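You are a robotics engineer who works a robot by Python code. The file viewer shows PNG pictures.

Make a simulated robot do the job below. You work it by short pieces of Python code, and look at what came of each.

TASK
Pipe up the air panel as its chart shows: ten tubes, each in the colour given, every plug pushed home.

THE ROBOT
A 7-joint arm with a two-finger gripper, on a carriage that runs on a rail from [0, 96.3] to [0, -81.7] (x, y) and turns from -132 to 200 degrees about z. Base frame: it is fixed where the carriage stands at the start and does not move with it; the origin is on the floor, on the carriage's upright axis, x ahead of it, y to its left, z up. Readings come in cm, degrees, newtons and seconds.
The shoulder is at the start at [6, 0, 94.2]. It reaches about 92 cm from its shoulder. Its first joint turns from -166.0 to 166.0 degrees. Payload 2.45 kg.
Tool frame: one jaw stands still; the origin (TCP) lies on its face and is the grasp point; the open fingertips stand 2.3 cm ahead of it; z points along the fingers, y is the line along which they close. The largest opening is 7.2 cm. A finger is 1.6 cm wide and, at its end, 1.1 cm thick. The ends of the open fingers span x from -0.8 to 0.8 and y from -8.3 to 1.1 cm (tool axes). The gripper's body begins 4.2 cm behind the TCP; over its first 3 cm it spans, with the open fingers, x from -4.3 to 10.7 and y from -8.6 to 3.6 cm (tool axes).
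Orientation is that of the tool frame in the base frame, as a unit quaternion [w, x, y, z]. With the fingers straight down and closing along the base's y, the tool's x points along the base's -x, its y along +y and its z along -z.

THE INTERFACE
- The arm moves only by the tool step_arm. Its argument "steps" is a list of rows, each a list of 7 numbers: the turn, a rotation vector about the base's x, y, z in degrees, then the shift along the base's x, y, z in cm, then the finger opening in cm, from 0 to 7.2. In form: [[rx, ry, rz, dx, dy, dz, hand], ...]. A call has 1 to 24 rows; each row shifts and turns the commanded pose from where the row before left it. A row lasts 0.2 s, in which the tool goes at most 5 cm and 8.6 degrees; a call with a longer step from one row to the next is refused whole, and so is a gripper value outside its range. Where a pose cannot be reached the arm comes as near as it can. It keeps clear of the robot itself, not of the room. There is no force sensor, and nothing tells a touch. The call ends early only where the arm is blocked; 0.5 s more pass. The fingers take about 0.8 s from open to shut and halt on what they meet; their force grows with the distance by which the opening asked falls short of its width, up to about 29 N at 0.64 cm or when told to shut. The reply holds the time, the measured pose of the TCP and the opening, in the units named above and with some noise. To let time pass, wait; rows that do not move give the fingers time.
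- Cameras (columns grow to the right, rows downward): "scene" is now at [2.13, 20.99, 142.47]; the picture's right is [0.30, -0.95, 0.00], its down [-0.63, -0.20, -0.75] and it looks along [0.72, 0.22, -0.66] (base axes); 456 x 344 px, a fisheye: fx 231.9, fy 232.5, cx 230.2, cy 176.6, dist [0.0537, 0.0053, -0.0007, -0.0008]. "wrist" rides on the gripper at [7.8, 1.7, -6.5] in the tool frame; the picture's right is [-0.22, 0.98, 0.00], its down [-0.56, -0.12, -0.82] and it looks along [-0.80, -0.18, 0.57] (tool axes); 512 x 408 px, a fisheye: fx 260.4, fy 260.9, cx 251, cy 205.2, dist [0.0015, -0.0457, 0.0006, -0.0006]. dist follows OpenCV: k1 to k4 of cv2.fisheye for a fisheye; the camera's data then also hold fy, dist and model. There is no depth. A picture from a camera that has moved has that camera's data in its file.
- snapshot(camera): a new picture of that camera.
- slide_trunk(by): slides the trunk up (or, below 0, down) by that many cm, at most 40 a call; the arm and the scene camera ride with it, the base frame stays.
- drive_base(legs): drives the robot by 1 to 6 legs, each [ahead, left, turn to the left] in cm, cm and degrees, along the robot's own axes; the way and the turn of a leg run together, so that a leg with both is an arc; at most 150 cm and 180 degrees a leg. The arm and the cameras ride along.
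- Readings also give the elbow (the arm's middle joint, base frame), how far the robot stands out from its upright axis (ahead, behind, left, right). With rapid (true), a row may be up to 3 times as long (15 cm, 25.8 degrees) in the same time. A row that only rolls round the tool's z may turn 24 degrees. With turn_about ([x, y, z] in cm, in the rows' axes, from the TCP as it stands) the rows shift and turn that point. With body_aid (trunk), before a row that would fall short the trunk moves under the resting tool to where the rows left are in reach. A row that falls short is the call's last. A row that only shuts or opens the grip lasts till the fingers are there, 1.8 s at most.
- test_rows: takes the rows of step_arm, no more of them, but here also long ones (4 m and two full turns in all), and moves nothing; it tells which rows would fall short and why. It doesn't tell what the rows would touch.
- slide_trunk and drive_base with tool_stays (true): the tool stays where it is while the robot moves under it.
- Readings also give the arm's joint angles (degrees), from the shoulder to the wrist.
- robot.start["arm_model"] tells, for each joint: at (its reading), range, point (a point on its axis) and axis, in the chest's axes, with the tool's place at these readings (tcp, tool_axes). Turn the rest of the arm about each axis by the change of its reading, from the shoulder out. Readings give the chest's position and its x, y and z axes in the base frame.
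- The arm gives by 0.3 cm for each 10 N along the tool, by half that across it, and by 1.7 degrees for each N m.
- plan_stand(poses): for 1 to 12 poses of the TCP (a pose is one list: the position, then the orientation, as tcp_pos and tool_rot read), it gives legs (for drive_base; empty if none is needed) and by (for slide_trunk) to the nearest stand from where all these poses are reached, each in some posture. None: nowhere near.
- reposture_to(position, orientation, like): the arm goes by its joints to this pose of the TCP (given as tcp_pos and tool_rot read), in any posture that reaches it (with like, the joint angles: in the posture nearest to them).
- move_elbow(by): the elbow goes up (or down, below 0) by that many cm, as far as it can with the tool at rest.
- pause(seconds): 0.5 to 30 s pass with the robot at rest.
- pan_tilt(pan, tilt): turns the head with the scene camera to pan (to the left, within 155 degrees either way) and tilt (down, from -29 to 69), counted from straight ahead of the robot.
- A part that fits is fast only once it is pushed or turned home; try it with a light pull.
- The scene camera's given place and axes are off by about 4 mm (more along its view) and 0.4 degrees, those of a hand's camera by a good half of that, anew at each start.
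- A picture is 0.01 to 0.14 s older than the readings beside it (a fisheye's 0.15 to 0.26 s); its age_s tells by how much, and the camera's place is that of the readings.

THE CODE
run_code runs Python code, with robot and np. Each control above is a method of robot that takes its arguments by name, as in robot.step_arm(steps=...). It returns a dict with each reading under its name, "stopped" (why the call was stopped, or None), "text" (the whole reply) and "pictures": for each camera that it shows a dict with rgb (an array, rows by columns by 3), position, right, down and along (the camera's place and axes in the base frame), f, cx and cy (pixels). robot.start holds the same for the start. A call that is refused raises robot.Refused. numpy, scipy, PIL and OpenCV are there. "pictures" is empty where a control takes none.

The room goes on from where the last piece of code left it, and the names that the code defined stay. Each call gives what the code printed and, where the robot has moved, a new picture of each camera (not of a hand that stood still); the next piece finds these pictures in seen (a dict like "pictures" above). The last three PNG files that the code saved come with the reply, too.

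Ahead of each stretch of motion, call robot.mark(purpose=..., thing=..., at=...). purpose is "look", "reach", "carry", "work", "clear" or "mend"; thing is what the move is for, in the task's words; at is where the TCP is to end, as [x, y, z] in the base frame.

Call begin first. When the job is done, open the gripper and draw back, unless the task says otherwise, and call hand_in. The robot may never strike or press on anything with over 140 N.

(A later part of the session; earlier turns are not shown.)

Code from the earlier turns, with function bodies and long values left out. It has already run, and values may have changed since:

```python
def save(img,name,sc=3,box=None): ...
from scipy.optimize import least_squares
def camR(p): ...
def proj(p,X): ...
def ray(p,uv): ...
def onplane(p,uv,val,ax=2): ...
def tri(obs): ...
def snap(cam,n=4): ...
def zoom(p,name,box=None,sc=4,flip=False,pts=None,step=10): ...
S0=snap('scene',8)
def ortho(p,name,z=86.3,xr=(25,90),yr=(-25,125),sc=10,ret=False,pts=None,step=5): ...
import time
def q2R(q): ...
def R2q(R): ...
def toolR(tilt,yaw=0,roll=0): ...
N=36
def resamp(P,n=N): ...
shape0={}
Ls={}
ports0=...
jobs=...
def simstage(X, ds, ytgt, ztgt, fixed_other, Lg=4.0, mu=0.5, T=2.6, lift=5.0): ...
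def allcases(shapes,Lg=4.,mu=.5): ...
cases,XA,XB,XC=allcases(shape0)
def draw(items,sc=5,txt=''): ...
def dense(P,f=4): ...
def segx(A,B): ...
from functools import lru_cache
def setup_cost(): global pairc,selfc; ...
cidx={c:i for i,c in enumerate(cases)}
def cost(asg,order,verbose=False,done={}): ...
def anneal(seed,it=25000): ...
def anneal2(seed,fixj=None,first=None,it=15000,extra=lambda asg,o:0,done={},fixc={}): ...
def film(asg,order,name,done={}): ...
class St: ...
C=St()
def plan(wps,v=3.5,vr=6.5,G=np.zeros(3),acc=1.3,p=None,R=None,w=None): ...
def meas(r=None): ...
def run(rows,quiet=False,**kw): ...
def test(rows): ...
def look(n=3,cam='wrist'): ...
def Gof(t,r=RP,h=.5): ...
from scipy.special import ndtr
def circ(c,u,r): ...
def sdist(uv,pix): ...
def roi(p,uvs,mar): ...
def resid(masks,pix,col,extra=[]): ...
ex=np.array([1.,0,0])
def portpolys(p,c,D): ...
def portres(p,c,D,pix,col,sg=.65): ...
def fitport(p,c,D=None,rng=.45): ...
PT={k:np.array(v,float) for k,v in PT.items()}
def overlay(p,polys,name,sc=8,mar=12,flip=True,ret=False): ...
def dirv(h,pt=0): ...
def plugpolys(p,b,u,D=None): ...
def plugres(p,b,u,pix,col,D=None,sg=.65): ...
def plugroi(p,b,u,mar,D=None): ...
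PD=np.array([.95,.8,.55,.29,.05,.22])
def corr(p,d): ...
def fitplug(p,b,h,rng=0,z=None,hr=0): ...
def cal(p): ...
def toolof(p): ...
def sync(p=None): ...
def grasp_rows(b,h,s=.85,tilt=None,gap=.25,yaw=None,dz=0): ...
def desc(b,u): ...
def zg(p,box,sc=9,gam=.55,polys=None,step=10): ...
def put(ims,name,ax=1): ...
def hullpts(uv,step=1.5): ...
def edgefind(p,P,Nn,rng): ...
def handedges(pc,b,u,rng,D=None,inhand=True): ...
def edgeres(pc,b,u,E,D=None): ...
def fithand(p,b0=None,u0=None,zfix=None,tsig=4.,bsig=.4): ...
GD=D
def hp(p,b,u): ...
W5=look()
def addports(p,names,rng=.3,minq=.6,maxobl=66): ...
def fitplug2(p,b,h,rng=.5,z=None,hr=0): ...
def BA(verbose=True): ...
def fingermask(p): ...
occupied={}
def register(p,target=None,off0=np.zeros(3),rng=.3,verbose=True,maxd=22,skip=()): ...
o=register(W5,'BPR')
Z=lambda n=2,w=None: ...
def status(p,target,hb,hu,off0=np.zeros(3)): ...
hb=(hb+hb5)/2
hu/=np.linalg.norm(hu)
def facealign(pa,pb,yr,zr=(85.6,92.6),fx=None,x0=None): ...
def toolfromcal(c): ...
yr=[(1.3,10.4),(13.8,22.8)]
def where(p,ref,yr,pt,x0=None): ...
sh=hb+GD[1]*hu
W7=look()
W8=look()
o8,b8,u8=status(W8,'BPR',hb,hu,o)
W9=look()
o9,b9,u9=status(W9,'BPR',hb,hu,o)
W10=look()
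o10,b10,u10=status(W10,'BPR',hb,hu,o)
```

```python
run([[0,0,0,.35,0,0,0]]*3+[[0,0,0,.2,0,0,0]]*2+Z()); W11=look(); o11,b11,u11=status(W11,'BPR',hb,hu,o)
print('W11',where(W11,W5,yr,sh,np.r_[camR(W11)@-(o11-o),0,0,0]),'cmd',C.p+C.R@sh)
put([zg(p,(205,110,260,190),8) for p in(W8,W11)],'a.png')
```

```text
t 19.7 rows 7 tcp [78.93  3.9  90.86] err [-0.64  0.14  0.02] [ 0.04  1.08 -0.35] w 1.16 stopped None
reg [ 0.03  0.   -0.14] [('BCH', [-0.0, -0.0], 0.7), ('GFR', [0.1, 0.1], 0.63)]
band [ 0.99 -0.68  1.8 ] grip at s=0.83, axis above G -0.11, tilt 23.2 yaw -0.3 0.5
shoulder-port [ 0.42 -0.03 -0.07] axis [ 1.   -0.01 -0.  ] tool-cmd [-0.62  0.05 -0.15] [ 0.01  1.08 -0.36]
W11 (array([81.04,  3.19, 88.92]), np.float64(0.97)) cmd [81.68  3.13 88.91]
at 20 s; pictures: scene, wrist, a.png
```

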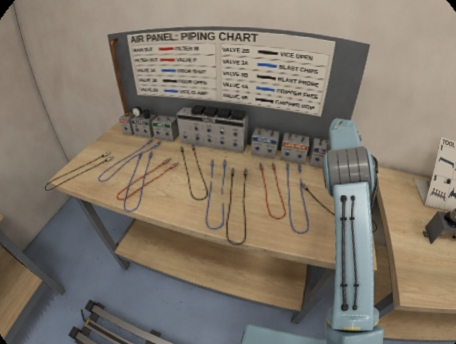

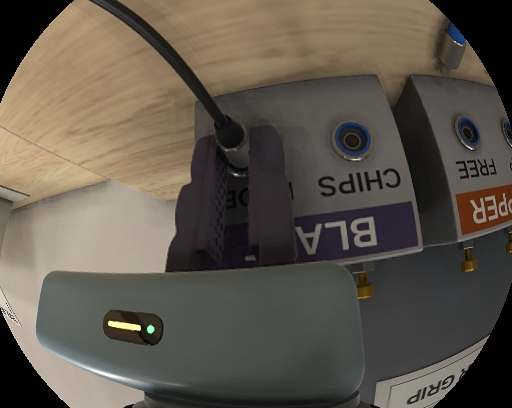

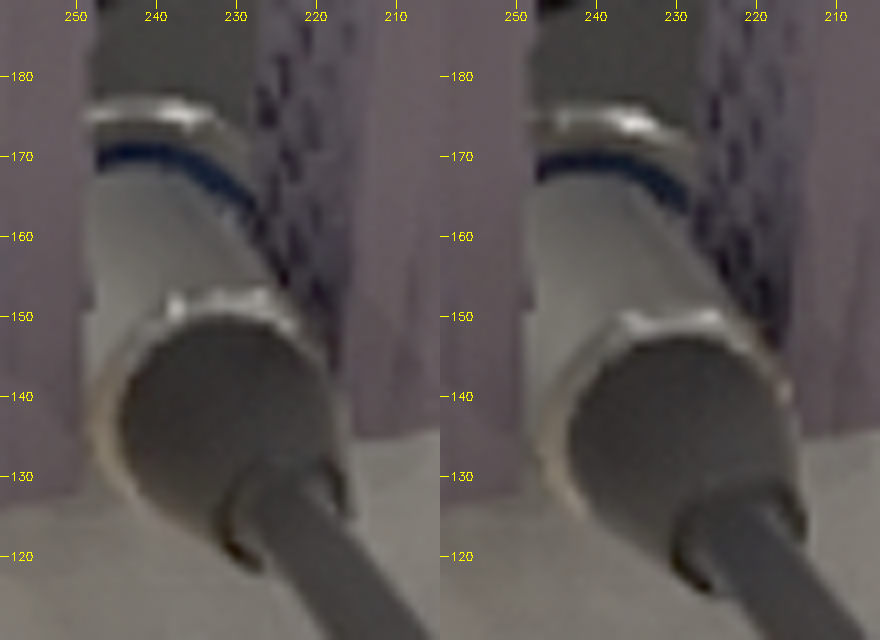

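```python
occupied['BPR']='K4'
_pc=pairc
@lru_cache(None)
def pairc(ci,stage,cj,sj):
    P=(XA[ci] if stage==0 else XB[ci][::-1]); Q=(XA,XB,XC)[sj][cj]; F=(XB[ci] if stage==0 else XC[ci][::-1])
    if sj==0 and stage==0: return 0.
    u=P[0,:2]-P[2,:2];u/=np.linalg.norm(u);v=np.array([-u[1],u[0]]);g=P[1,:2]
    D=dense(Q)[:,:2]-g;a=D@u;b=D@v
    d=np.hypot(np.maximum(0,np.abs(a+.3)-1.3),np.maximum(0,np.maximum(b-1.8,-2.8-b))).min()
    c=6*np.exp(-d/1.5)
    if sj>0:
        for i,j in segx(P,Q):
            disp=np.linalg.norm(F[:,:2]-P[i,:2],axis=1).min()
            c+=.3+1.5*np.exp(-i/4)+disp*(.12 if sj==2 else .25)*(1 if i<18 else .3)
            if sj==2:
                gx,gy=np.meshgrid(np.arange(40,78,2.),np.arange(-10,120,2.)); X=np.stack([gx.ravel(),gy.ravel()],1); n=np.linalg.norm
                X=X[n(X-Q[2,:2],axis=1)+n(X-Q[-3,:2],axis=1)<Ls[cases[cj][0]]-14]
                need=(n(X-F[2,:2],axis=1)+n(X-F[-3,:2],axis=1)).min() if len(X) else 99
                c+=max(0,need-(Ls[cases[ci][0]]-20))*1.
        for E in ([Q[:3]] if sj==1 else [Q[:3],Q[-3:]]):
            D=E[:,:2]-g;a=D@u;b=D@v
            d=np.hypot(np.maximum(0,np.maximum(a-2,-2.5-a)),np.maximum(0,np.maximum(b-2.7,-3.7-b))).min()
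            c+=25*np.exp(-d/.7)
    return c
def travel(asg,order,done={'K4':1}):
    stg={k:done.get(k,0) for k in asg}; ly=3;t=0
    for k in order:
        ci=asg[k]; y=(XA[ci][1,1] if stg[k]==0 else XB[ci][-2,1]); y2=ports0[cases[ci][2+stg[k]]][0]; t+=abs(y-ly)+abs(y2-y); ly=y2; stg[k]+=1
    return t
t=time.time(); res3=[]
for sd in range(12):
    res3.append(anneal2(sd,it=14000,done={'K4':1},fixc={'K4':('K4',1,'BPR','3B')},extra=lambda a,o:.015*travel(a,o)))
    if time.time()-t>75: break
res3.sort(key=lambda r:r[0]); print([round(float(r[0]),1) for r in res3])
def show(r,done):
    stg={k:done.get(k,0) for k in r[1]}; s=[]
    for k in r[2]: c=cases[r[1][k]]; s.append('%s%s>%s'%(k,'LR'[c[1] if stg[k]==0 else 1-c[1]],c[2+stg[k]])); stg[k]+=1
    print(round(r[0],1),round(travel(r[1],r[2],done)),' '.join(s))
for r in res3[:7]: show(r,{'K4':1})
cost(res3[0][1],res3[0][2],True,done={'K4':1}); film(res3[0][1],res3[0][2],'a.png',done={'K4':1})
```

```text
[109.2, 109.2, 109.2, 109.2, 109.2, 109.2, 109.2, 109.2, 109.2, 109.2, 128.0, 136.7]
109.2 1110 K2L>2B R1R>MAIN R1L>FIN B1R>2A B1L>VCL K2R>VOP R2R>P R2L>FOUT K3L>1B K3R>DOP B3R>DSH B3L>1A K1L>4B B4R>GFR B4L>4A K1R>GGR K4L>3B B2L>3A B2R>BCH
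109.2 1110 K2L>2B R1R>MAIN R1L>FIN B1R>2A B1L>VCL K2R>VOP R2R>P R2L>FOUT K3L>1B K3R>DOP B3R>DSH B3L>1A K1L>4B B4R>GFR B4L>4A K1R>GGR K4L>3B B2L>3A B2R>BCH
109.2 1110 K2L>2B R1R>MAIN R1L>FIN B1R>2A B1L>VCL K2R>VOP R2R>P R2L>FOUT K3L>1B K3R>DOP B3R>DSH B3L>1A K1L>4B B4R>GFR B4L>4A K1R>GGR K4L>3B B2L>3A B2R>BCH
109.2 1110 K2L>2B R1R>MAIN R1L>FIN B1R>2A B1L>VCL K2R>VOP R2R>P R2L>FOUT K3L>1B K3R>DOP B3R>DSH B3L>1A K1L>4B B4R>GFR B4L>4A K1R>GGR K4L>3B B2L>3A B2R>BCH
109.2 1110 K2L>2B R1R>MAIN R1L>FIN B1R>2A B1L>VCL K2R>VOP R2R>P R2L>FOUT K3L>1B K3R>DOP B3R>DSH B3L>1A K1L>4B B4R>GFR B4L>4A K1R>GGR K4L>3B B2L>3A B2R>BCH
109.2 1110 K2L>2B R1R>MAIN R1L>FIN B1R>2A B1L>VCL K2R>VOP R2R>P R2L>FOUT K3L>1B K3R>DOP B3R>DSH B3L>1A K1L>4B B4R>GFR B4L>4A K1R>GGR K4L>3B B2L>3A B2R>BCH
109.2 1110 K2L>2B R1R>MAIN R1L>FIN B1R>2A B1L>VCL K2R>VOP R2R>P R2L>FOUT K3L>1B K3R>DOP B3R>DSH B3L>1A K1L>4B B4R>GFR B4L>4A K1R>GGR K4L>3B B2L>3A B2R>BCH
K2 L -> 2B 2.3
R1 R -> MAIN 2.4
R1 L -> FIN 1.1
B1 R -> 2A 3.7
B1 L -> VCL 3.6
K2 R -> VOP 5.0
R2 R -> P 6.0
R2 L -> FOUT 2.2
K3 L -> 1B 5.1
K3 R -> DOP 2.1
B3 R -> DSH 2.5
B3 L -> 1A 3.3
K1 L -> 4B 6.9
B4 R -> GFR 3.6
B4 L -> 4A 0.3
K1 R -> GGR 11.2
K4 L -> 3B 7.3
B2 L -> 3A 15.1
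B2 R -> BCH 8.9
at 20 s; pictures: a.png
```

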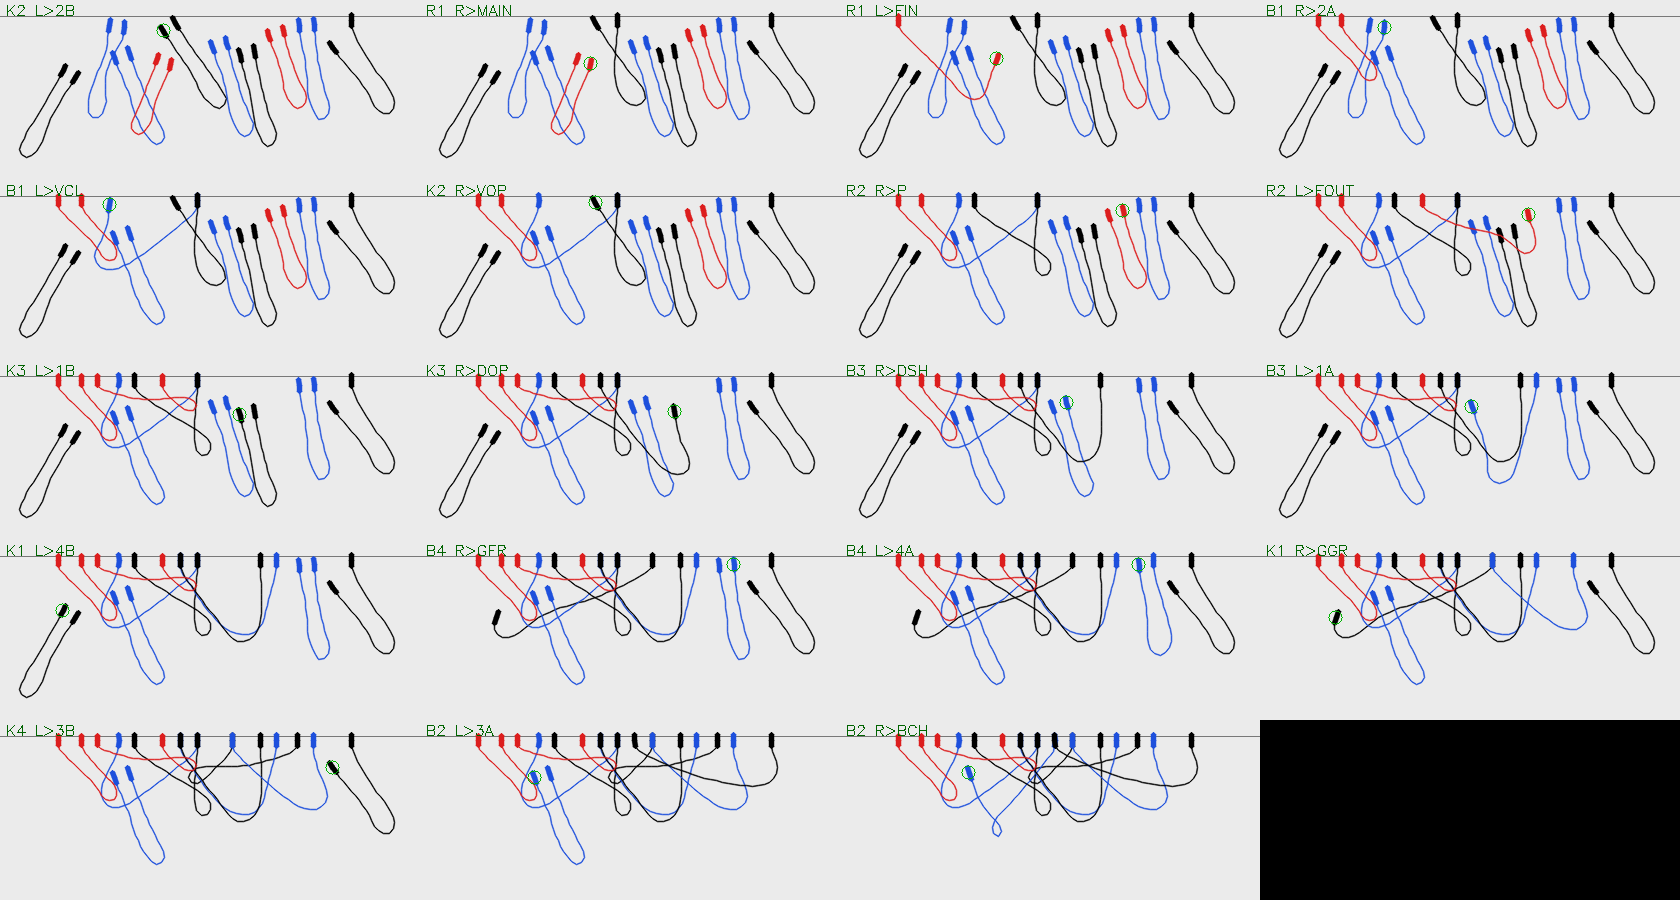

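```python
def release_rows(back,w=2.3):
    return [[0,0,0,-back,0,0,0],[0,0,0,0,.1,0,1.7],[0,0,0,0,.2,0,w],[0,0,0,0,0,0,w]]
rows=release_rows(.6)
p1=C.p+np.sum(rows,0)[3:6]
rows+=plan([(p1+[-.8,0,1.8],C.R,2.3,1.5),(p1+[-4.5,0,5.],C.R,2.3)],p=p1,w=2.3,v=2.5)
robot.mark(purpose='clear',thing='black plug in BLAST PROBE',at=(p1+[-4.5,0,5]).tolist())
run(rows+Z(2,2.3)); W12=look(); o=register(W12,'BPR')
pc=cal(W12); b=PT['BPR']+o-[GD[1]-.2,0,0]
uv=proj(pc,b)[0].astype(int); bx=(uv[0]-40,uv[1]-35,uv[0]+40,uv[1]+45)
put([zg(W12,bx,8,.7),zg(W12,bx,8,.7,polys=plugpolys(pc,b,ex)[1:3]+portpolys(pc,PT['BPR']+o,PD)[1:2])],'a.png')
```

```text
t 22.2 rows 11 tcp [74.51  4.2  95.97] err [0.04 0.14 0.13] [0.08 0.02 0.01] w 2.21 stopped None
reg [-0.12 -0.07 -0.02] [('BCH', [0.1, 0.0], 0.75), ('GFR', [-0.1, -0.0], 0.72), ('GGR', [-0.1, -0.0], 0.68)]
at 22 s; pictures: scene, wrist, a.png
```

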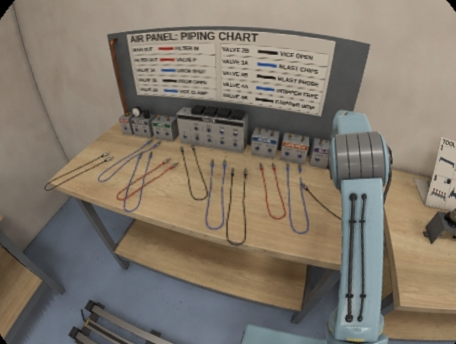

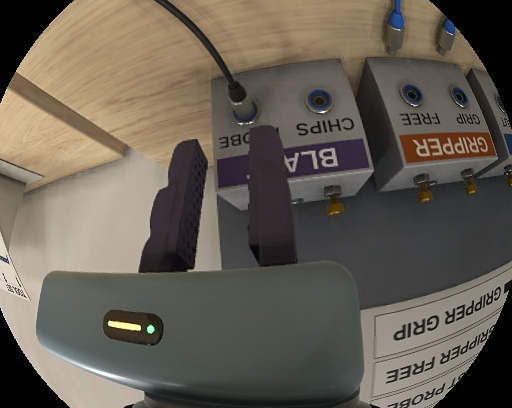

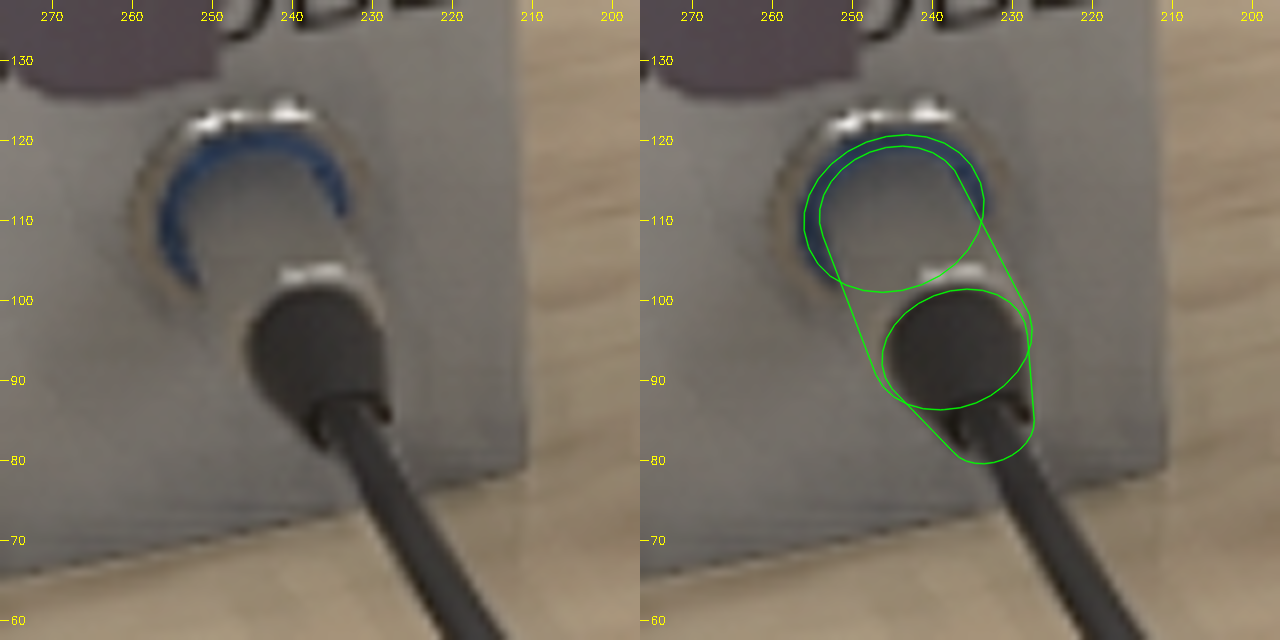

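```python
def seat(p,k,o=np.zeros(3),img=True,sc=5):
    """depth of a seated plug: band's distance from the collar (home is about 2.1)"""
    pc=cal(p); pc['fm']=fingermask(p); c=PT[k]+o
    def polys(x):
        cc=c+[0,x[0]-1,x[1]-1]; return portpolys(pc,cc,PD)[:2],plugpolys(pc,cc-[x[2],0,0],ex,np.r_[GD[0],min(GD[1],x[2]+.04),GD[2:]]),cc
    x=np.array([1,1,2.15])
    for sg,mar in((1.2,4),(.65,2.5)):
        a,b,cc=polys(x); pix,col=roi(pc,[a[0],b[1]],mar)
        def f(x):
            a,b,cc=polys(x); m=[ndtr(-sdist(q,pix)/sg) for q in a+b[1:3]]
            band=ndtr(-(sdist(b[2],pix)-22/np.linalg.norm(cc-pc['position']))/sg)*m[2]
            return np.r_[resid([m[0],m[1],m[2],band,m[3]],pix,col),(x[:2]-1)/.1*8]
        r=least_squares(f,x,diff_step=.004,loss='soft_l1',f_scale=8); x=r.x
    a,b,cc=polys(x); print('seat',k,'band %.2f from collar'%x[2],'shift',x[:2]-1,'q %.2f'%(1-np.sum(r.fun**2)/np.sum((col-col.mean(0))**2)))
    uv=np.clip(proj(pc,cc-[1.2,0,0])[0].astype(int),36,[475,371]); bx=(uv[0]-35,uv[1]-35,uv[0]+35,uv[1]+35)
    return x[2],zg(p,bx,sc,.7,step=100)
d,im=seat(W12,'BPR',o)
def afterbase(r):
    C.last=r; p,R=meas(); print('t',r['time'],'base',r['robot x, y, heading'],'tcp',p,'stopped',r['stopped'],'trunk',r['trunk travel left (down, up)'])
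def drive(y,**kw):
    b0=np.array(C.last['robot x, y, heading']); r=robot.drive_base(legs=[[0,float(y-b0[1]),0]],**kw); afterbase(r); b1=np.array(r['robot x, y, heading'])
    if not kw: C.p=C.p+[b1[0]-b0[0],b1[1]-b0[1],0]
    print('tcp-cmd',meas()[0]-C.p)
robot.mark(purpose='reach',thing='black tube before the valve, right plug',at=[74.5,52,106])
afterbase(robot.slide_trunk(by=10)); C.p=C.p+[0,0,10]
drive(48)
afterbase(robot.pan_tilt(pan=-8,tilt=43))
S2=look(6,'scene'); W13=look()
print(C.last['text'])
zoom(S2,'a.png',(60,60,420,260),4,step=20)
```

```text
seat BPR band 2.05 from collar shift [0.03 0.04] q 0.71
t 24.0 base [-0.03, -0.01, -0.1] tcp [ 74.57   4.14 105.97] stopped None trunk [-52.5, 6.5]
t 27.1 base [0.36, 47.73, -0.0] tcp [ 74.63  51.69 105.9 ] stopped None trunk [-52.4, 6.6]
tcp-cmd [-0.23 -0.11  0.06]
t 28.4 base [0.36, 47.77, -0.0] tcp [ 74.63  51.72 105.91] stopped None trunk [-52.4, 6.6]
time: 28.4
tcp_pos: [74.63, 51.72, 105.91]
tool_rot: [0.207, 0.001, 0.978, 0.003]
width: 2.21
joint angles: [-19.5, 45.0, -29.9, 70.8, 13.9, 54.0, -28.1]
elbow: [36.05, 55.95, 130.46]
trunk travel left (down, up): [-52.4, 6.6]
robot x, y, heading: [0.36, 47.77, -0.0]
stands out: [76.6, 22.8, 69.8, 150.2]
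chest position: [0.04, 47.55, 104.2]
chest axes: [[1.0, 0.0, 0.0], [0.0, 1.0, 0.0], [0.0, 0.0, 1.0]]
head pan, tilt: [-7.9, 43.0]
at 28 s; pictures: scene, wrist, a.png
```

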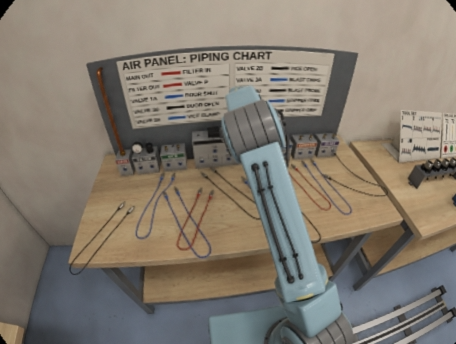

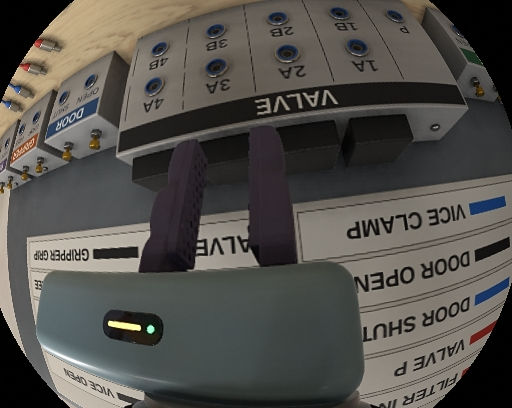

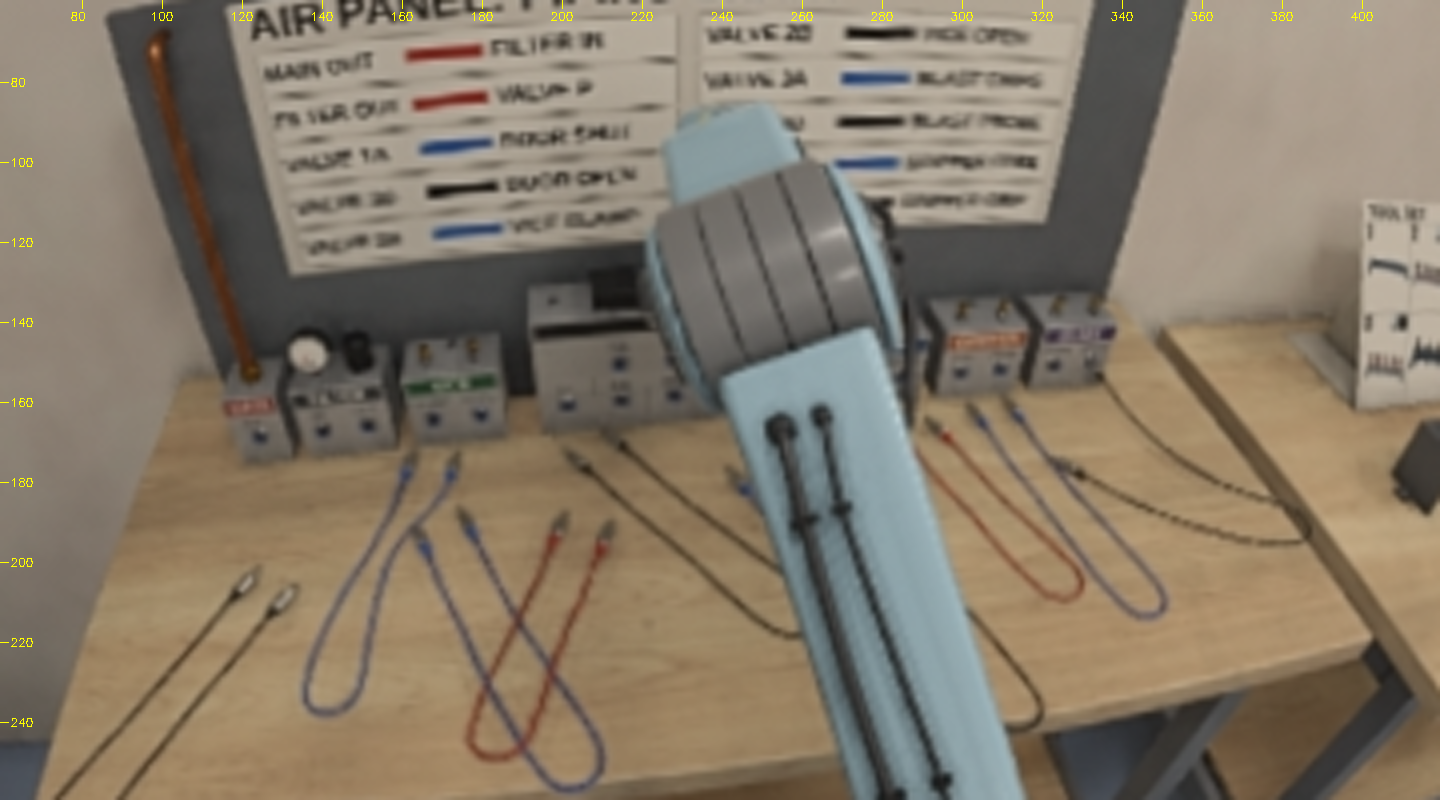

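```python
ortho(S2,'a.png',z=85.2)
print(S2['position'],S0['position'])
zoom(S2,'b.png',(150,165,230,265),9)
print(register(W13,'2B',rng=.45))
```

```text
[  2.3   64.9  152.15] [  2.13  20.99 142.47]
reg [ 0.14 -0.15  0.02] [('4B', [0.1, -0.2], 0.77), ('3B', [-0.1, -0.1], 0.74), ('2B', [0.1, -0.1], 0.75), ('1B', [0.0, -0.2], 0.7), ('P', [0.0, -0.1], 0.75), ('4A', [0.1, 0.1], 0.79), ('3A', [-0.0, 0.1], 0.79), ('2A', [-0.1, 0.2], 0.76), ('1A', [-0.1, 0.3], 0.73)]
[ 0.14 -0.15  0.02]
at 28 s; pictures: a.png, b.png
```

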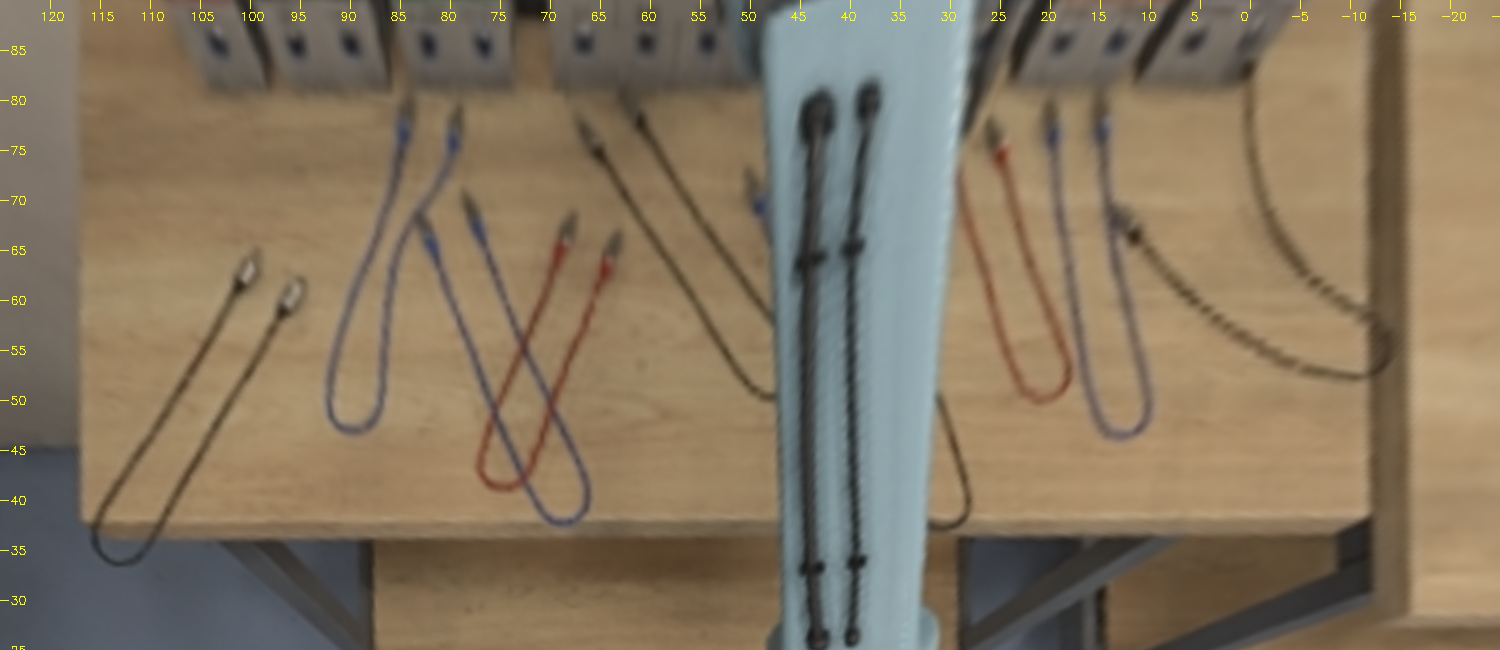

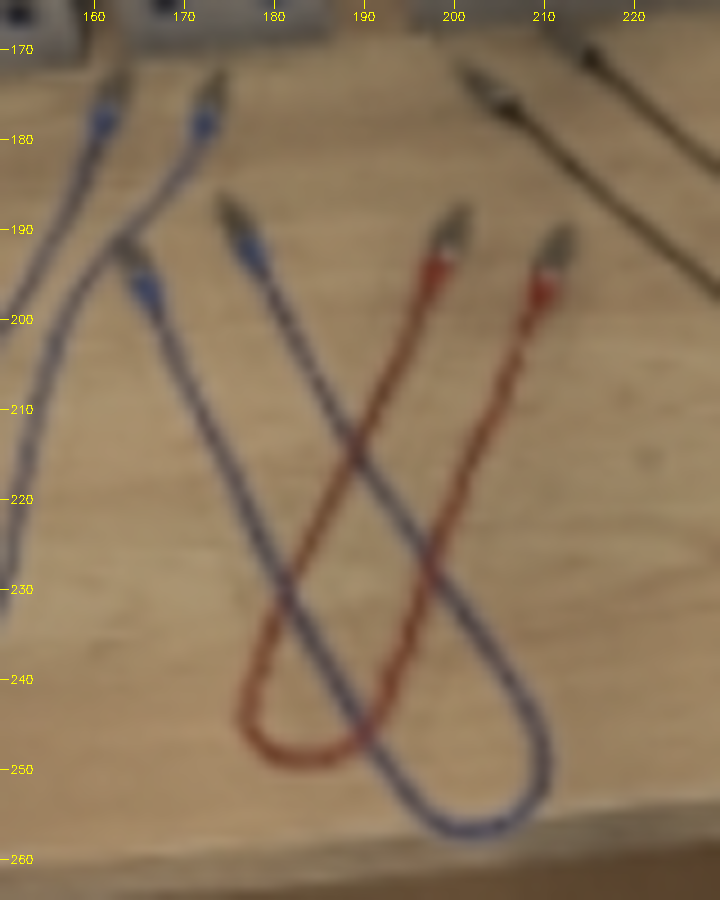

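```python
zoom(S2,'a.png',(310,140,400,210),12)
zoom(W12,'b.png',(120,0,270,110),6,flip=True)
```

```text
at 28 s; pictures: a.png, b.png
```

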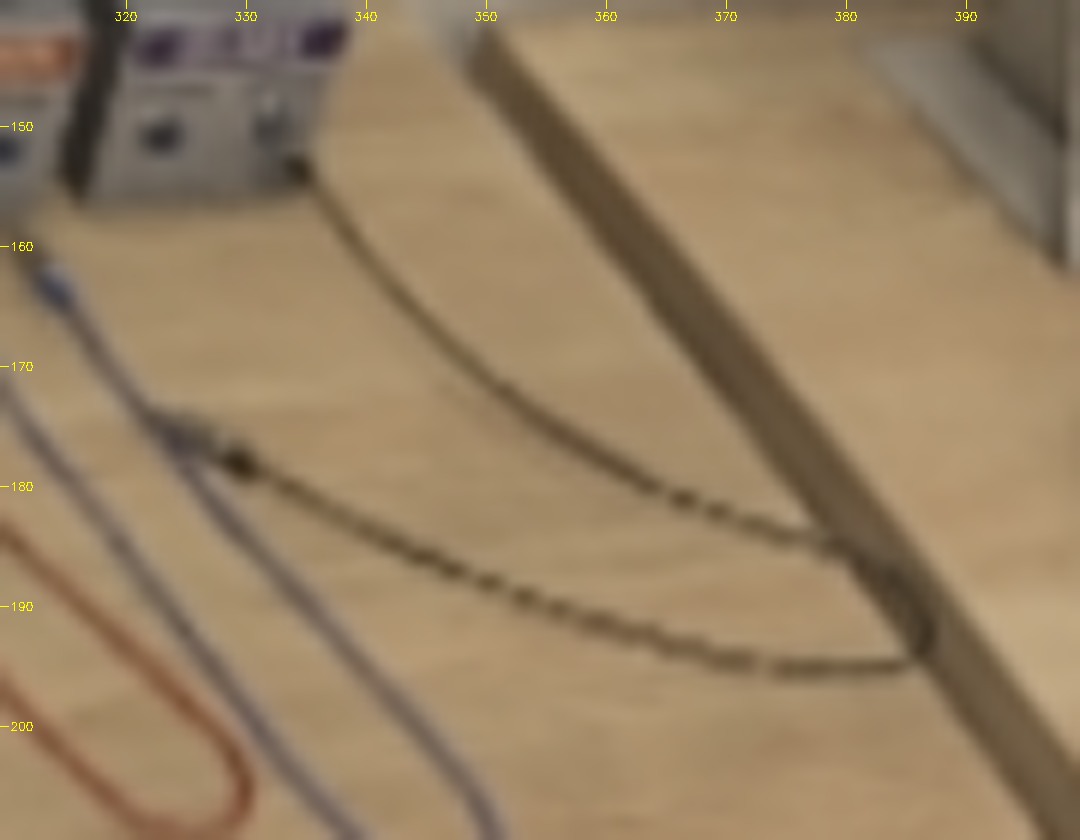

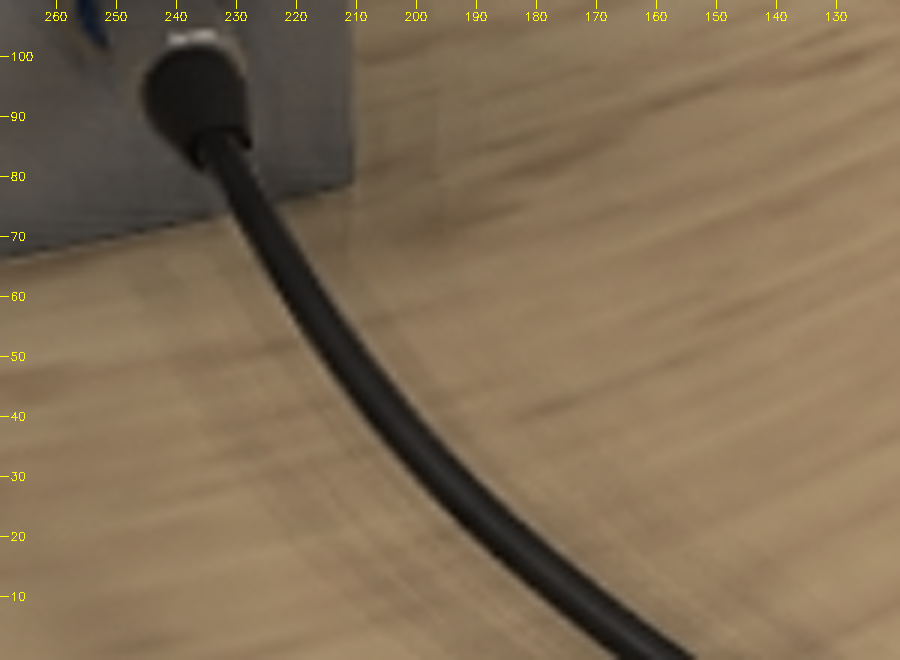

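```python
cs=np.array([(334.3,153.5),(337,157),(341,162.5),(346,168),(351,172),(357,176),(363,180),(370,182.6),(377,184.6),(383,187.5),(386.7,192),(384,194.7),(377,195.2),(367,194),(357,190.6),(347,186.6),(337,182),(329.5,178.3),(322,174)])
off=proj(S2,PT['BCH'])[0]-[322.8,150.8]; print(off); cs=cs+off
cd,_=resamp(cs[:10],200)
for uv in [(233,84),(222,64),(210,45),(195,27),(178,12),(160,0)]:
    best=min(((tri([(cal(W12),np.array(uv)),(S2,q)])) for q in cd),key=lambda r:sum(r[1])); print(uv,best)
print(onplane(S2,cs[6:],85.1))
```

```text
[1.77 0.99]
(233, 84) (array([77.61,  3.02, 88.62]), [0.41, 0.05])
(222, 64) (array([75.61,  2.92, 88.6 ]), [0.12, 0.02])
(210, 45) (array([74.14,  2.74, 88.4 ]), [0.37, 0.04])
(195, 27) (array([72.92,  2.36, 88.01]), [0.37, 0.04])
(178, 12) (array([71.88,  1.81, 87.52]), [0.05, 0.01])
(160, 0) (array([70.96,  1.13, 86.97]), [0.56, 0.06])
[[ 62.17  -5.69  85.1 ]
 [ 60.02  -8.52  85.1 ]
 [ 58.23 -11.62  85.1 ]
 [ 55.99 -13.82  85.1 ]
 [ 53.09 -14.04  85.1 ]
 [ 51.87 -11.44  85.1 ]
 [ 52.28  -7.45  85.1 ]
 [ 53.83  -2.65  85.1 ]
 [ 56.54   1.27  85.1 ]
 [ 59.57   4.95  85.1 ]
 [ 62.96   8.43  85.1 ]
 [ 65.7   10.96  85.1 ]
 [ 68.85  13.33  85.1 ]]
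at 28 s; pictures: none, as the robot has not moved
```

```python
def restk(X):
    D=np.diff(X[...,:2],axis=1); a=np.unwrap(np.arctan2(D[...,1],D[...,0]),axis=1); k=np.diff(a,axis=1)
    k=np.where(np.abs(k)>.2,k,0); return k*np.pi/np.abs(k.sum(1,keepdims=True))
def simpath(X,ds,K0,ytgt,ztgt,fixed_other,Lg=4.5,mu=.4,T=2.6,lift=6.,arc=0.,pm=3.):
    X=X.copy(); n=len(X); V=np.zeros_like(X); dt=1e-3; m=np.ones(N); m[[0,1,2,-1,-2,-3]]=pm
    ds=ds[:,None,None]; EI=Lg**3*981/2; kb=np.ones(N-2)*EI/8; kb[[0,-1]]*=3
    c0=X[:,1].copy(); d=X[:,0]-X[:,2]; h0=np.arctan2(d[:,1],d[:,0]); Xf=X[:,-3:].copy()
    c1=np.stack([np.full(n,79.6),ytgt,ztgt],1); ns=int(T/dt); arc=np.broadcast_to(arc,(n,))
    sm=lambda a:(lambda b:b*b*(3-2*b))(np.clip(a,0,1))
    for i in range(ns+400):
        t=i/ns; a=sm(t/.15); b=sm((t-.1)/.6); c=sm((t-.65)/.35)
        pre=c1-np.stack([3+arc,0*arc,0*arc],1); P=c0+(pre-c0)*b; P[:,0]+=(3+arc)*c
        P[:,2]=(lift*a)*(1-b)+ztgt*b
        h=h0*(1-b); u=np.stack([np.cos(h),np.sin(h),0*h],1)*ds[:,0]
        X[:,0]=P+u;X[:,1]=P;X[:,2]=P-u;V[:,:3]=0
        if fixed_other: X[:,-3:]=Xf; V[:,-3:]=0
        D=np.diff(X,axis=1); l=np.linalg.norm(D,axis=2,keepdims=True); Tn=D/l; f=3e5*(l-ds)*Tn
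        F=np.zeros_like(X); F[:,:-1]+=f; F[:,1:]-=f
        M=np.cross(Tn[:,:-1],Tn[:,1:]); sn=np.linalg.norm(M,axis=2,keepdims=True)+1e-9; M*=np.arctan2(sn,(Tn[:,:-1]*Tn[:,1:]).sum(2,keepdims=True))/sn
        M[...,2]-=K0; M*=kb[None,:,None]*ds
        f1=np.cross(M,Tn[:,:-1]); f2=np.cross(M,Tn[:,1:]); F[:,:-2]-=f1; F[:,1:-1]+=f1+f2; F[:,2:]-=f2
        V+=dt*(F/m[None,:,None]); V[...,2]-=981*dt; V*=.99
        pen=np.maximum(0,-(X[...,2]+dt*V[...,2]))/dt; V[...,2]+=pen
        sp=np.linalg.norm(V[...,:2],axis=2); V[...,:2]*=(np.maximum(0,sp-mu*pen)/np.maximum(sp,1e-9))[...,None]
        X+=dt*V; X[:,3:,0]=np.minimum(X[:,3:,0],80.7)
    return X
shape0={k:np.c_[(v[:,0]-2.13)*1.021+2.13,(v[:,1]-21)*1.012+21] for k,v in shape0.items()}
Ls={k:resamp(v)[1] for k,v in shape0.items()}
obsK4=np.vstack([[81.6,3.1],[77.6,3],[74.1,2.7],[71,1.1],[66,-2],onplane(S2,cs[6:],85.1)[:,:2]])
X=np.c_[shape0['K4'][::-1],np.zeros(N)][None]; ims=[]
for Lg,mu in[(4,.3),(5,.3),(6,.3),(5,.6)]:
    Y=simpath(X,np.array([Ls['K4']/(N-1)]),restk(X),np.array([3.1]),np.array([3.6]),False,Lg,mu,lift=2.)
    print(Lg,mu,Y[0,2:9,2],Y[0,-2]); ims.append(draw([('K',X[0]),('B',Y[0]),('R',obsK4)],sc=8)[:400,760:])
put(ims,'a.png')
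```

```text
4 0.3 [3.6  2.81 1.88 1.05 0.44 0.1  0.  ] [70.67  9.1   0.  ]
5 0.3 [3.6  2.96 2.14 1.36 0.71 0.28 0.05] [70.68  9.11  0.  ]
6 0.3 [3.59 3.08 2.36 1.63 0.99 0.49 0.18] [70.71  9.11  0.  ]
5 0.6 [3.6  2.99 2.23 1.49 0.88 0.42 0.13] [70.67  9.11  0.  ]
at 28 s; pictures: a.png
```

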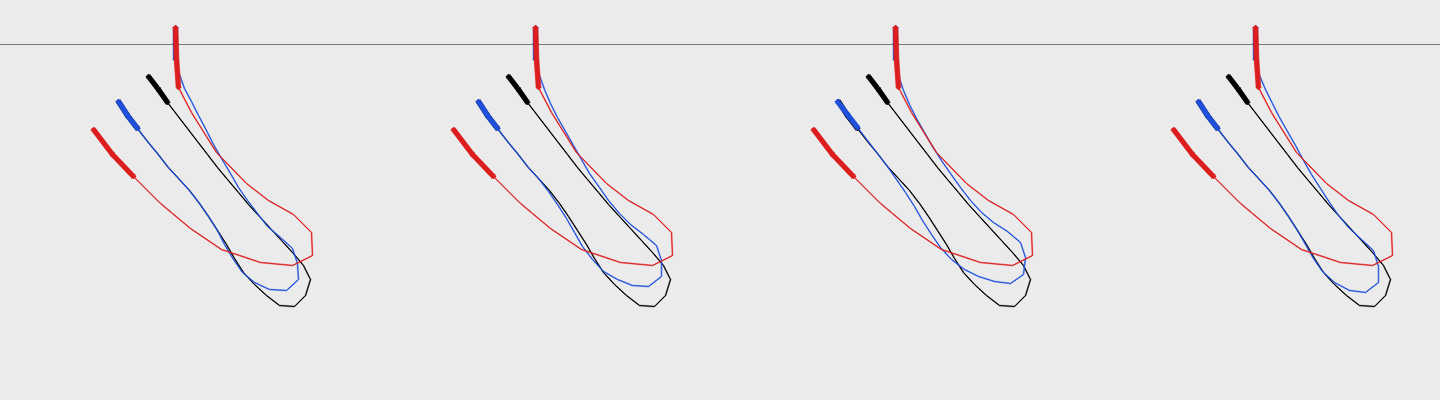

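```python
for Lg,mu,pm in[(7,.25,2),(8,.25,1.5)]:
    Y=simpath(X,np.array([Ls['K4']/(N-1)]),restk(X),np.array([3.1]),np.array([3.6]),False,Lg,mu,lift=2.,pm=pm); print(Lg,mu,Y[0,2:9,2],Y[0,-2],Y[0,17])
ports0={k:(PT[k][1],PT[k][2]-85.2) for k in PT}
def allcases(shapes,Lg=7.,mu=.25,pm=2.5):
    cases=[]
    for k in shapes:
        for j in jobs[k[0]]:
            for e in(0,1):
                for o in(0,1): cases.append((k,e,j[o],j[1-o]))
    X=np.array([np.c_[shapes[k][::(1 if e==0 else -1)],np.zeros(N)] for k,e,a,b in cases]); ds=np.array([Ls[c[0]]/(N-1) for c in cases]); K0=restk(X)
    X1=simpath(X,ds,K0,np.array([ports0[c[2]][0] for c in cases]),np.array([ports0[c[2]][1] for c in cases]),False,Lg,mu,pm=pm,arc=3.)
    X2=simpath(X1[:,::-1],ds,-K0[:,::-1],np.array([ports0[c[3]][0] for c in cases]),np.array([ports0[c[3]][1] for c in cases]),True,Lg,mu,pm=pm,arc=3.)[:,::-1]
    return cases,X,X1,X2
t=time.time(); cases,XA,XB,XC=allcases(shape0); print(time.time()-t,np.isfinite(XC).all())
pairc.cache_clear(); selfc.cache_clear()
def seq2(txt,done={'K4':('K4',1,'BPR','3B')}):
    asg={k:cidx[c] for k,c in done.items()}; order=[]; first={}
    for s in txt.split():
        k,e,p=s[:2],'LR'.index(s[2]),s[4:]; order.append(k)
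        if k not in asg: j=[j for j in jobs[k[0]] if p in j][0]; asg[k]=cidx[(k,e,p,j[1-j.index(p)])]
    return asg,order
ga=seq2('K2R>DOP K2L>1B R2L>P R2R>FOUT B2L>1A B2R>DSH R1L>MAIN R1R>FIN K1R>2B B1R>2A B1L>VCL K1L>VOP K3L>4B B4L>4A B4R>GFR K3R>GGR K4L>3B B3L>3A B3R>BCH')
print(cost(*ga,True,done={'K4':1})); film(*ga,'a.png',done={'K4':1})
```

```text
7 0.25 [3.59 3.16 2.52 1.83 1.2  0.68 0.31] [71.29  9.4   0.  ] [ 53.06 -13.24   0.  ]
8 0.25 [3.59 3.23 2.66 2.03 1.43 0.91 0.49] [71.98  9.88  0.  ] [ 52.81 -12.86   0.  ]
17.910414934158325 True
K2 R -> DOP 2.0
K2 L -> 1B 1.2
R2 L -> P 13.8
R2 R -> FOUT 8.7
B2 L -> 1A 14.0
B2 R -> DSH 11.2
R1 L -> MAIN 6.2
R1 R -> FIN 6.5
K1 R -> 2B 18.3
B1 R -> 2A 6.5
B1 L -> VCL 21.0
K1 L -> VOP 11.5
K3 L -> 4B 11.3
B4 L -> 4A 1.9
B4 R -> GFR 2.5
K3 R -> GGR 19.2
K4 L -> 3B 6.5
B3 L -> 3A 29.1
B3 R -> BCH 43.7
234.94181465928983
at 28 s; pictures: a.png
```

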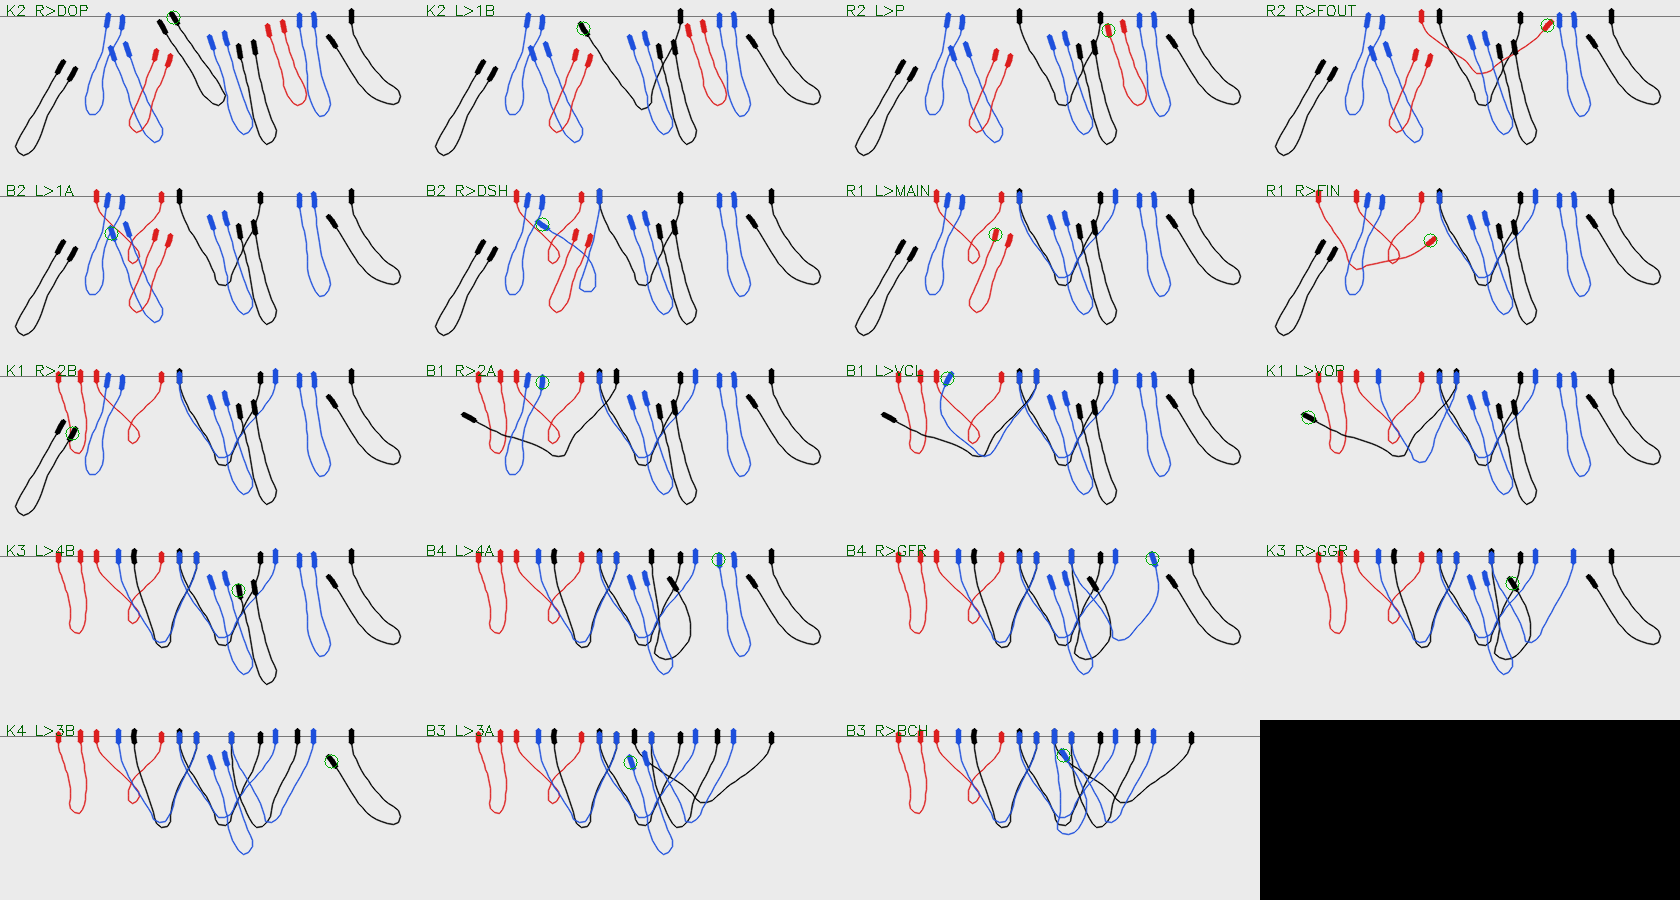

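```python
t=time.time(); res3=[]
for sd in range(14):
    res3.append(anneal2(sd,it=12000,done={'K4':1},fixc={'K4':('K4',1,'BPR','3B')},extra=lambda a,o:.03*travel(a,o),fixj=None if sd%2 else {'K1':('VOP','2B')}))
    if time.time()-t>85: break
res3.sort(key=lambda r:r[0])
for r in res3: show(r,{'K4':1})
film(res3[0][1],res3[0][2],'b.png',done={'K4':1})
```

```text
145.2 1020 R2L>MAIN R2R>FIN K2R>1B B3R>DSH B3L>1A K3L>4B B4L>4A B4R>GFR K3R>GGR K4L>3B K2L>DOP B1R>3A B1L>BCH R1L>FOUT R1R>P K1R>VOP K1L>2B B2R>2A B2L>VCL
145.2 1020 R2L>MAIN R2R>FIN K2R>1B B3R>DSH B3L>1A K3L>4B B4L>4A B4R>GFR K3R>GGR K4L>3B K2L>DOP B1R>3A B1L>BCH R1L>FOUT R1R>P K1R>VOP K1L>2B B2R>2A B2L>VCL
145.7 990 R2L>MAIN R2R>FIN K2R>1B B3R>DSH B3L>1A K3L>4B B4R>GFR B4L>4A K3R>GGR K4L>3B K2L>DOP B1R>3A B1L>BCH R1L>FOUT R1R>P K1R>VOP K1L>2B B2R>2A B2L>VCL
147.4 1069 K2L>2B R1L>FIN R1R>MAIN B1L>2A B1R>VCL K2R>VOP R2L>P R2R>FOUT K1R>1B B3R>DSH B3L>1A K3L>4B B4L>4A B4R>GFR K3R>GGR K4L>3B K1L>DOP B2R>3A B2L>BCH
147.5 993 R2L>MAIN R2R>FIN B3R>DSH K3L>4B B4L>4A B4R>GFR K3R>GGR K4L>3B B1R>3A B1L>BCH K2R>1B K2L>DOP R1L>FOUT R1R>P K1R>VOP K1L>2B B3L>1A B2R>2A B2L>VCL
147.5 993 R2L>MAIN R2R>FIN B3R>DSH K3L>4B B4L>4A B4R>GFR K3R>GGR K4L>3B B1R>3A B1L>BCH K2R>1B K2L>DOP R1L>FOUT R1R>P K1R>VOP K1L>2B B3L>1A B2R>2A B2L>VCL
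147.5 993 R2L>MAIN R2R>FIN B3R>DSH K3L>4B B4L>4A B4R>GFR K3R>GGR K4L>3B B1R>3A B1L>BCH K2R>1B K2L>DOP R1L>FOUT R1R>P K1R>VOP K1L>2B B3L>1A B2R>2A B2L>VCL
154.1 1099 K2L>2B R1L>FIN R1R>MAIN B1L>2A B1R>VCL K2R>VOP R2L>P R2R>FOUT K1R>1B B4R>DSH B4L>1A B3R>GFR K3R>GGR K3L>4B B3L>4A K1L>DOP K4L>3B B2R>3A B2L>BCH
160.6 1020 R2L>MAIN R2R>FIN K2R>1B B3R>DSH B3L>1A K3L>4B B4L>4A B4R>GFR K3R>GGR K4L>3B K2L>DOP B2L>3A B2R>BCH K1R>2B B1R>2A B1L>VCL K1L>VOP R1L>FOUT R1R>P
166.1 1012 B4L>BCH R2L>MAIN R2R>FIN K3L>GGR K3R>4B B3R>4A K4L>3B B4R>3A B3L>GFR K2L>DOP K2R>1B B1L>1A B1R>DSH R1L>FOUT R1R>P K1R>VOP K1L>2B B2R>2A B2L>VCL
173.2 1007 K2R>DOP K2L>1B R2R>FOUT R2L>P B3R>DSH B3L>1A K3L>4B B4L>4A B4R>GFR K3R>GGR K4L>3B B1L>3A B1R>BCH R1L>FIN R1R>MAIN K1R>VOP K1L>2B B2R>2A B2L>VCL
174.9 952 K3L>4B K2R>DOP K2L>1B R1L>FIN R1R>MAIN B1L>1A R2R>FOUT R2L>P B4R>GFR B4L>4A K3R>GGR K4L>3B B3R>BCH B3L>3A B1R>DSH K1R>VOP K1L>2B B2R>2A B2L>VCL
174.9 952 K3L>4B K2R>DOP K2L>1B R1L>FIN R1R>MAIN B1L>1A R2R>FOUT R2L>P B4R>GFR B4L>4A K3R>GGR K4L>3B B3R>BCH B3L>3A B1R>DSH K1R>VOP K1L>2B B2R>2A B2L>VCL
174.9 952 K3L>4B K2R>DOP K2L>1B R1L>FIN R1R>MAIN B1L>1A R2R>FOUT R2L>P B4R>GFR B4L>4A K3R>GGR K4L>3B B3R>BCH B3L>3A B1R>DSH K1R>VOP K1L>2B B2R>2A B2L>VCL
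at 28 s; pictures: b.png
```

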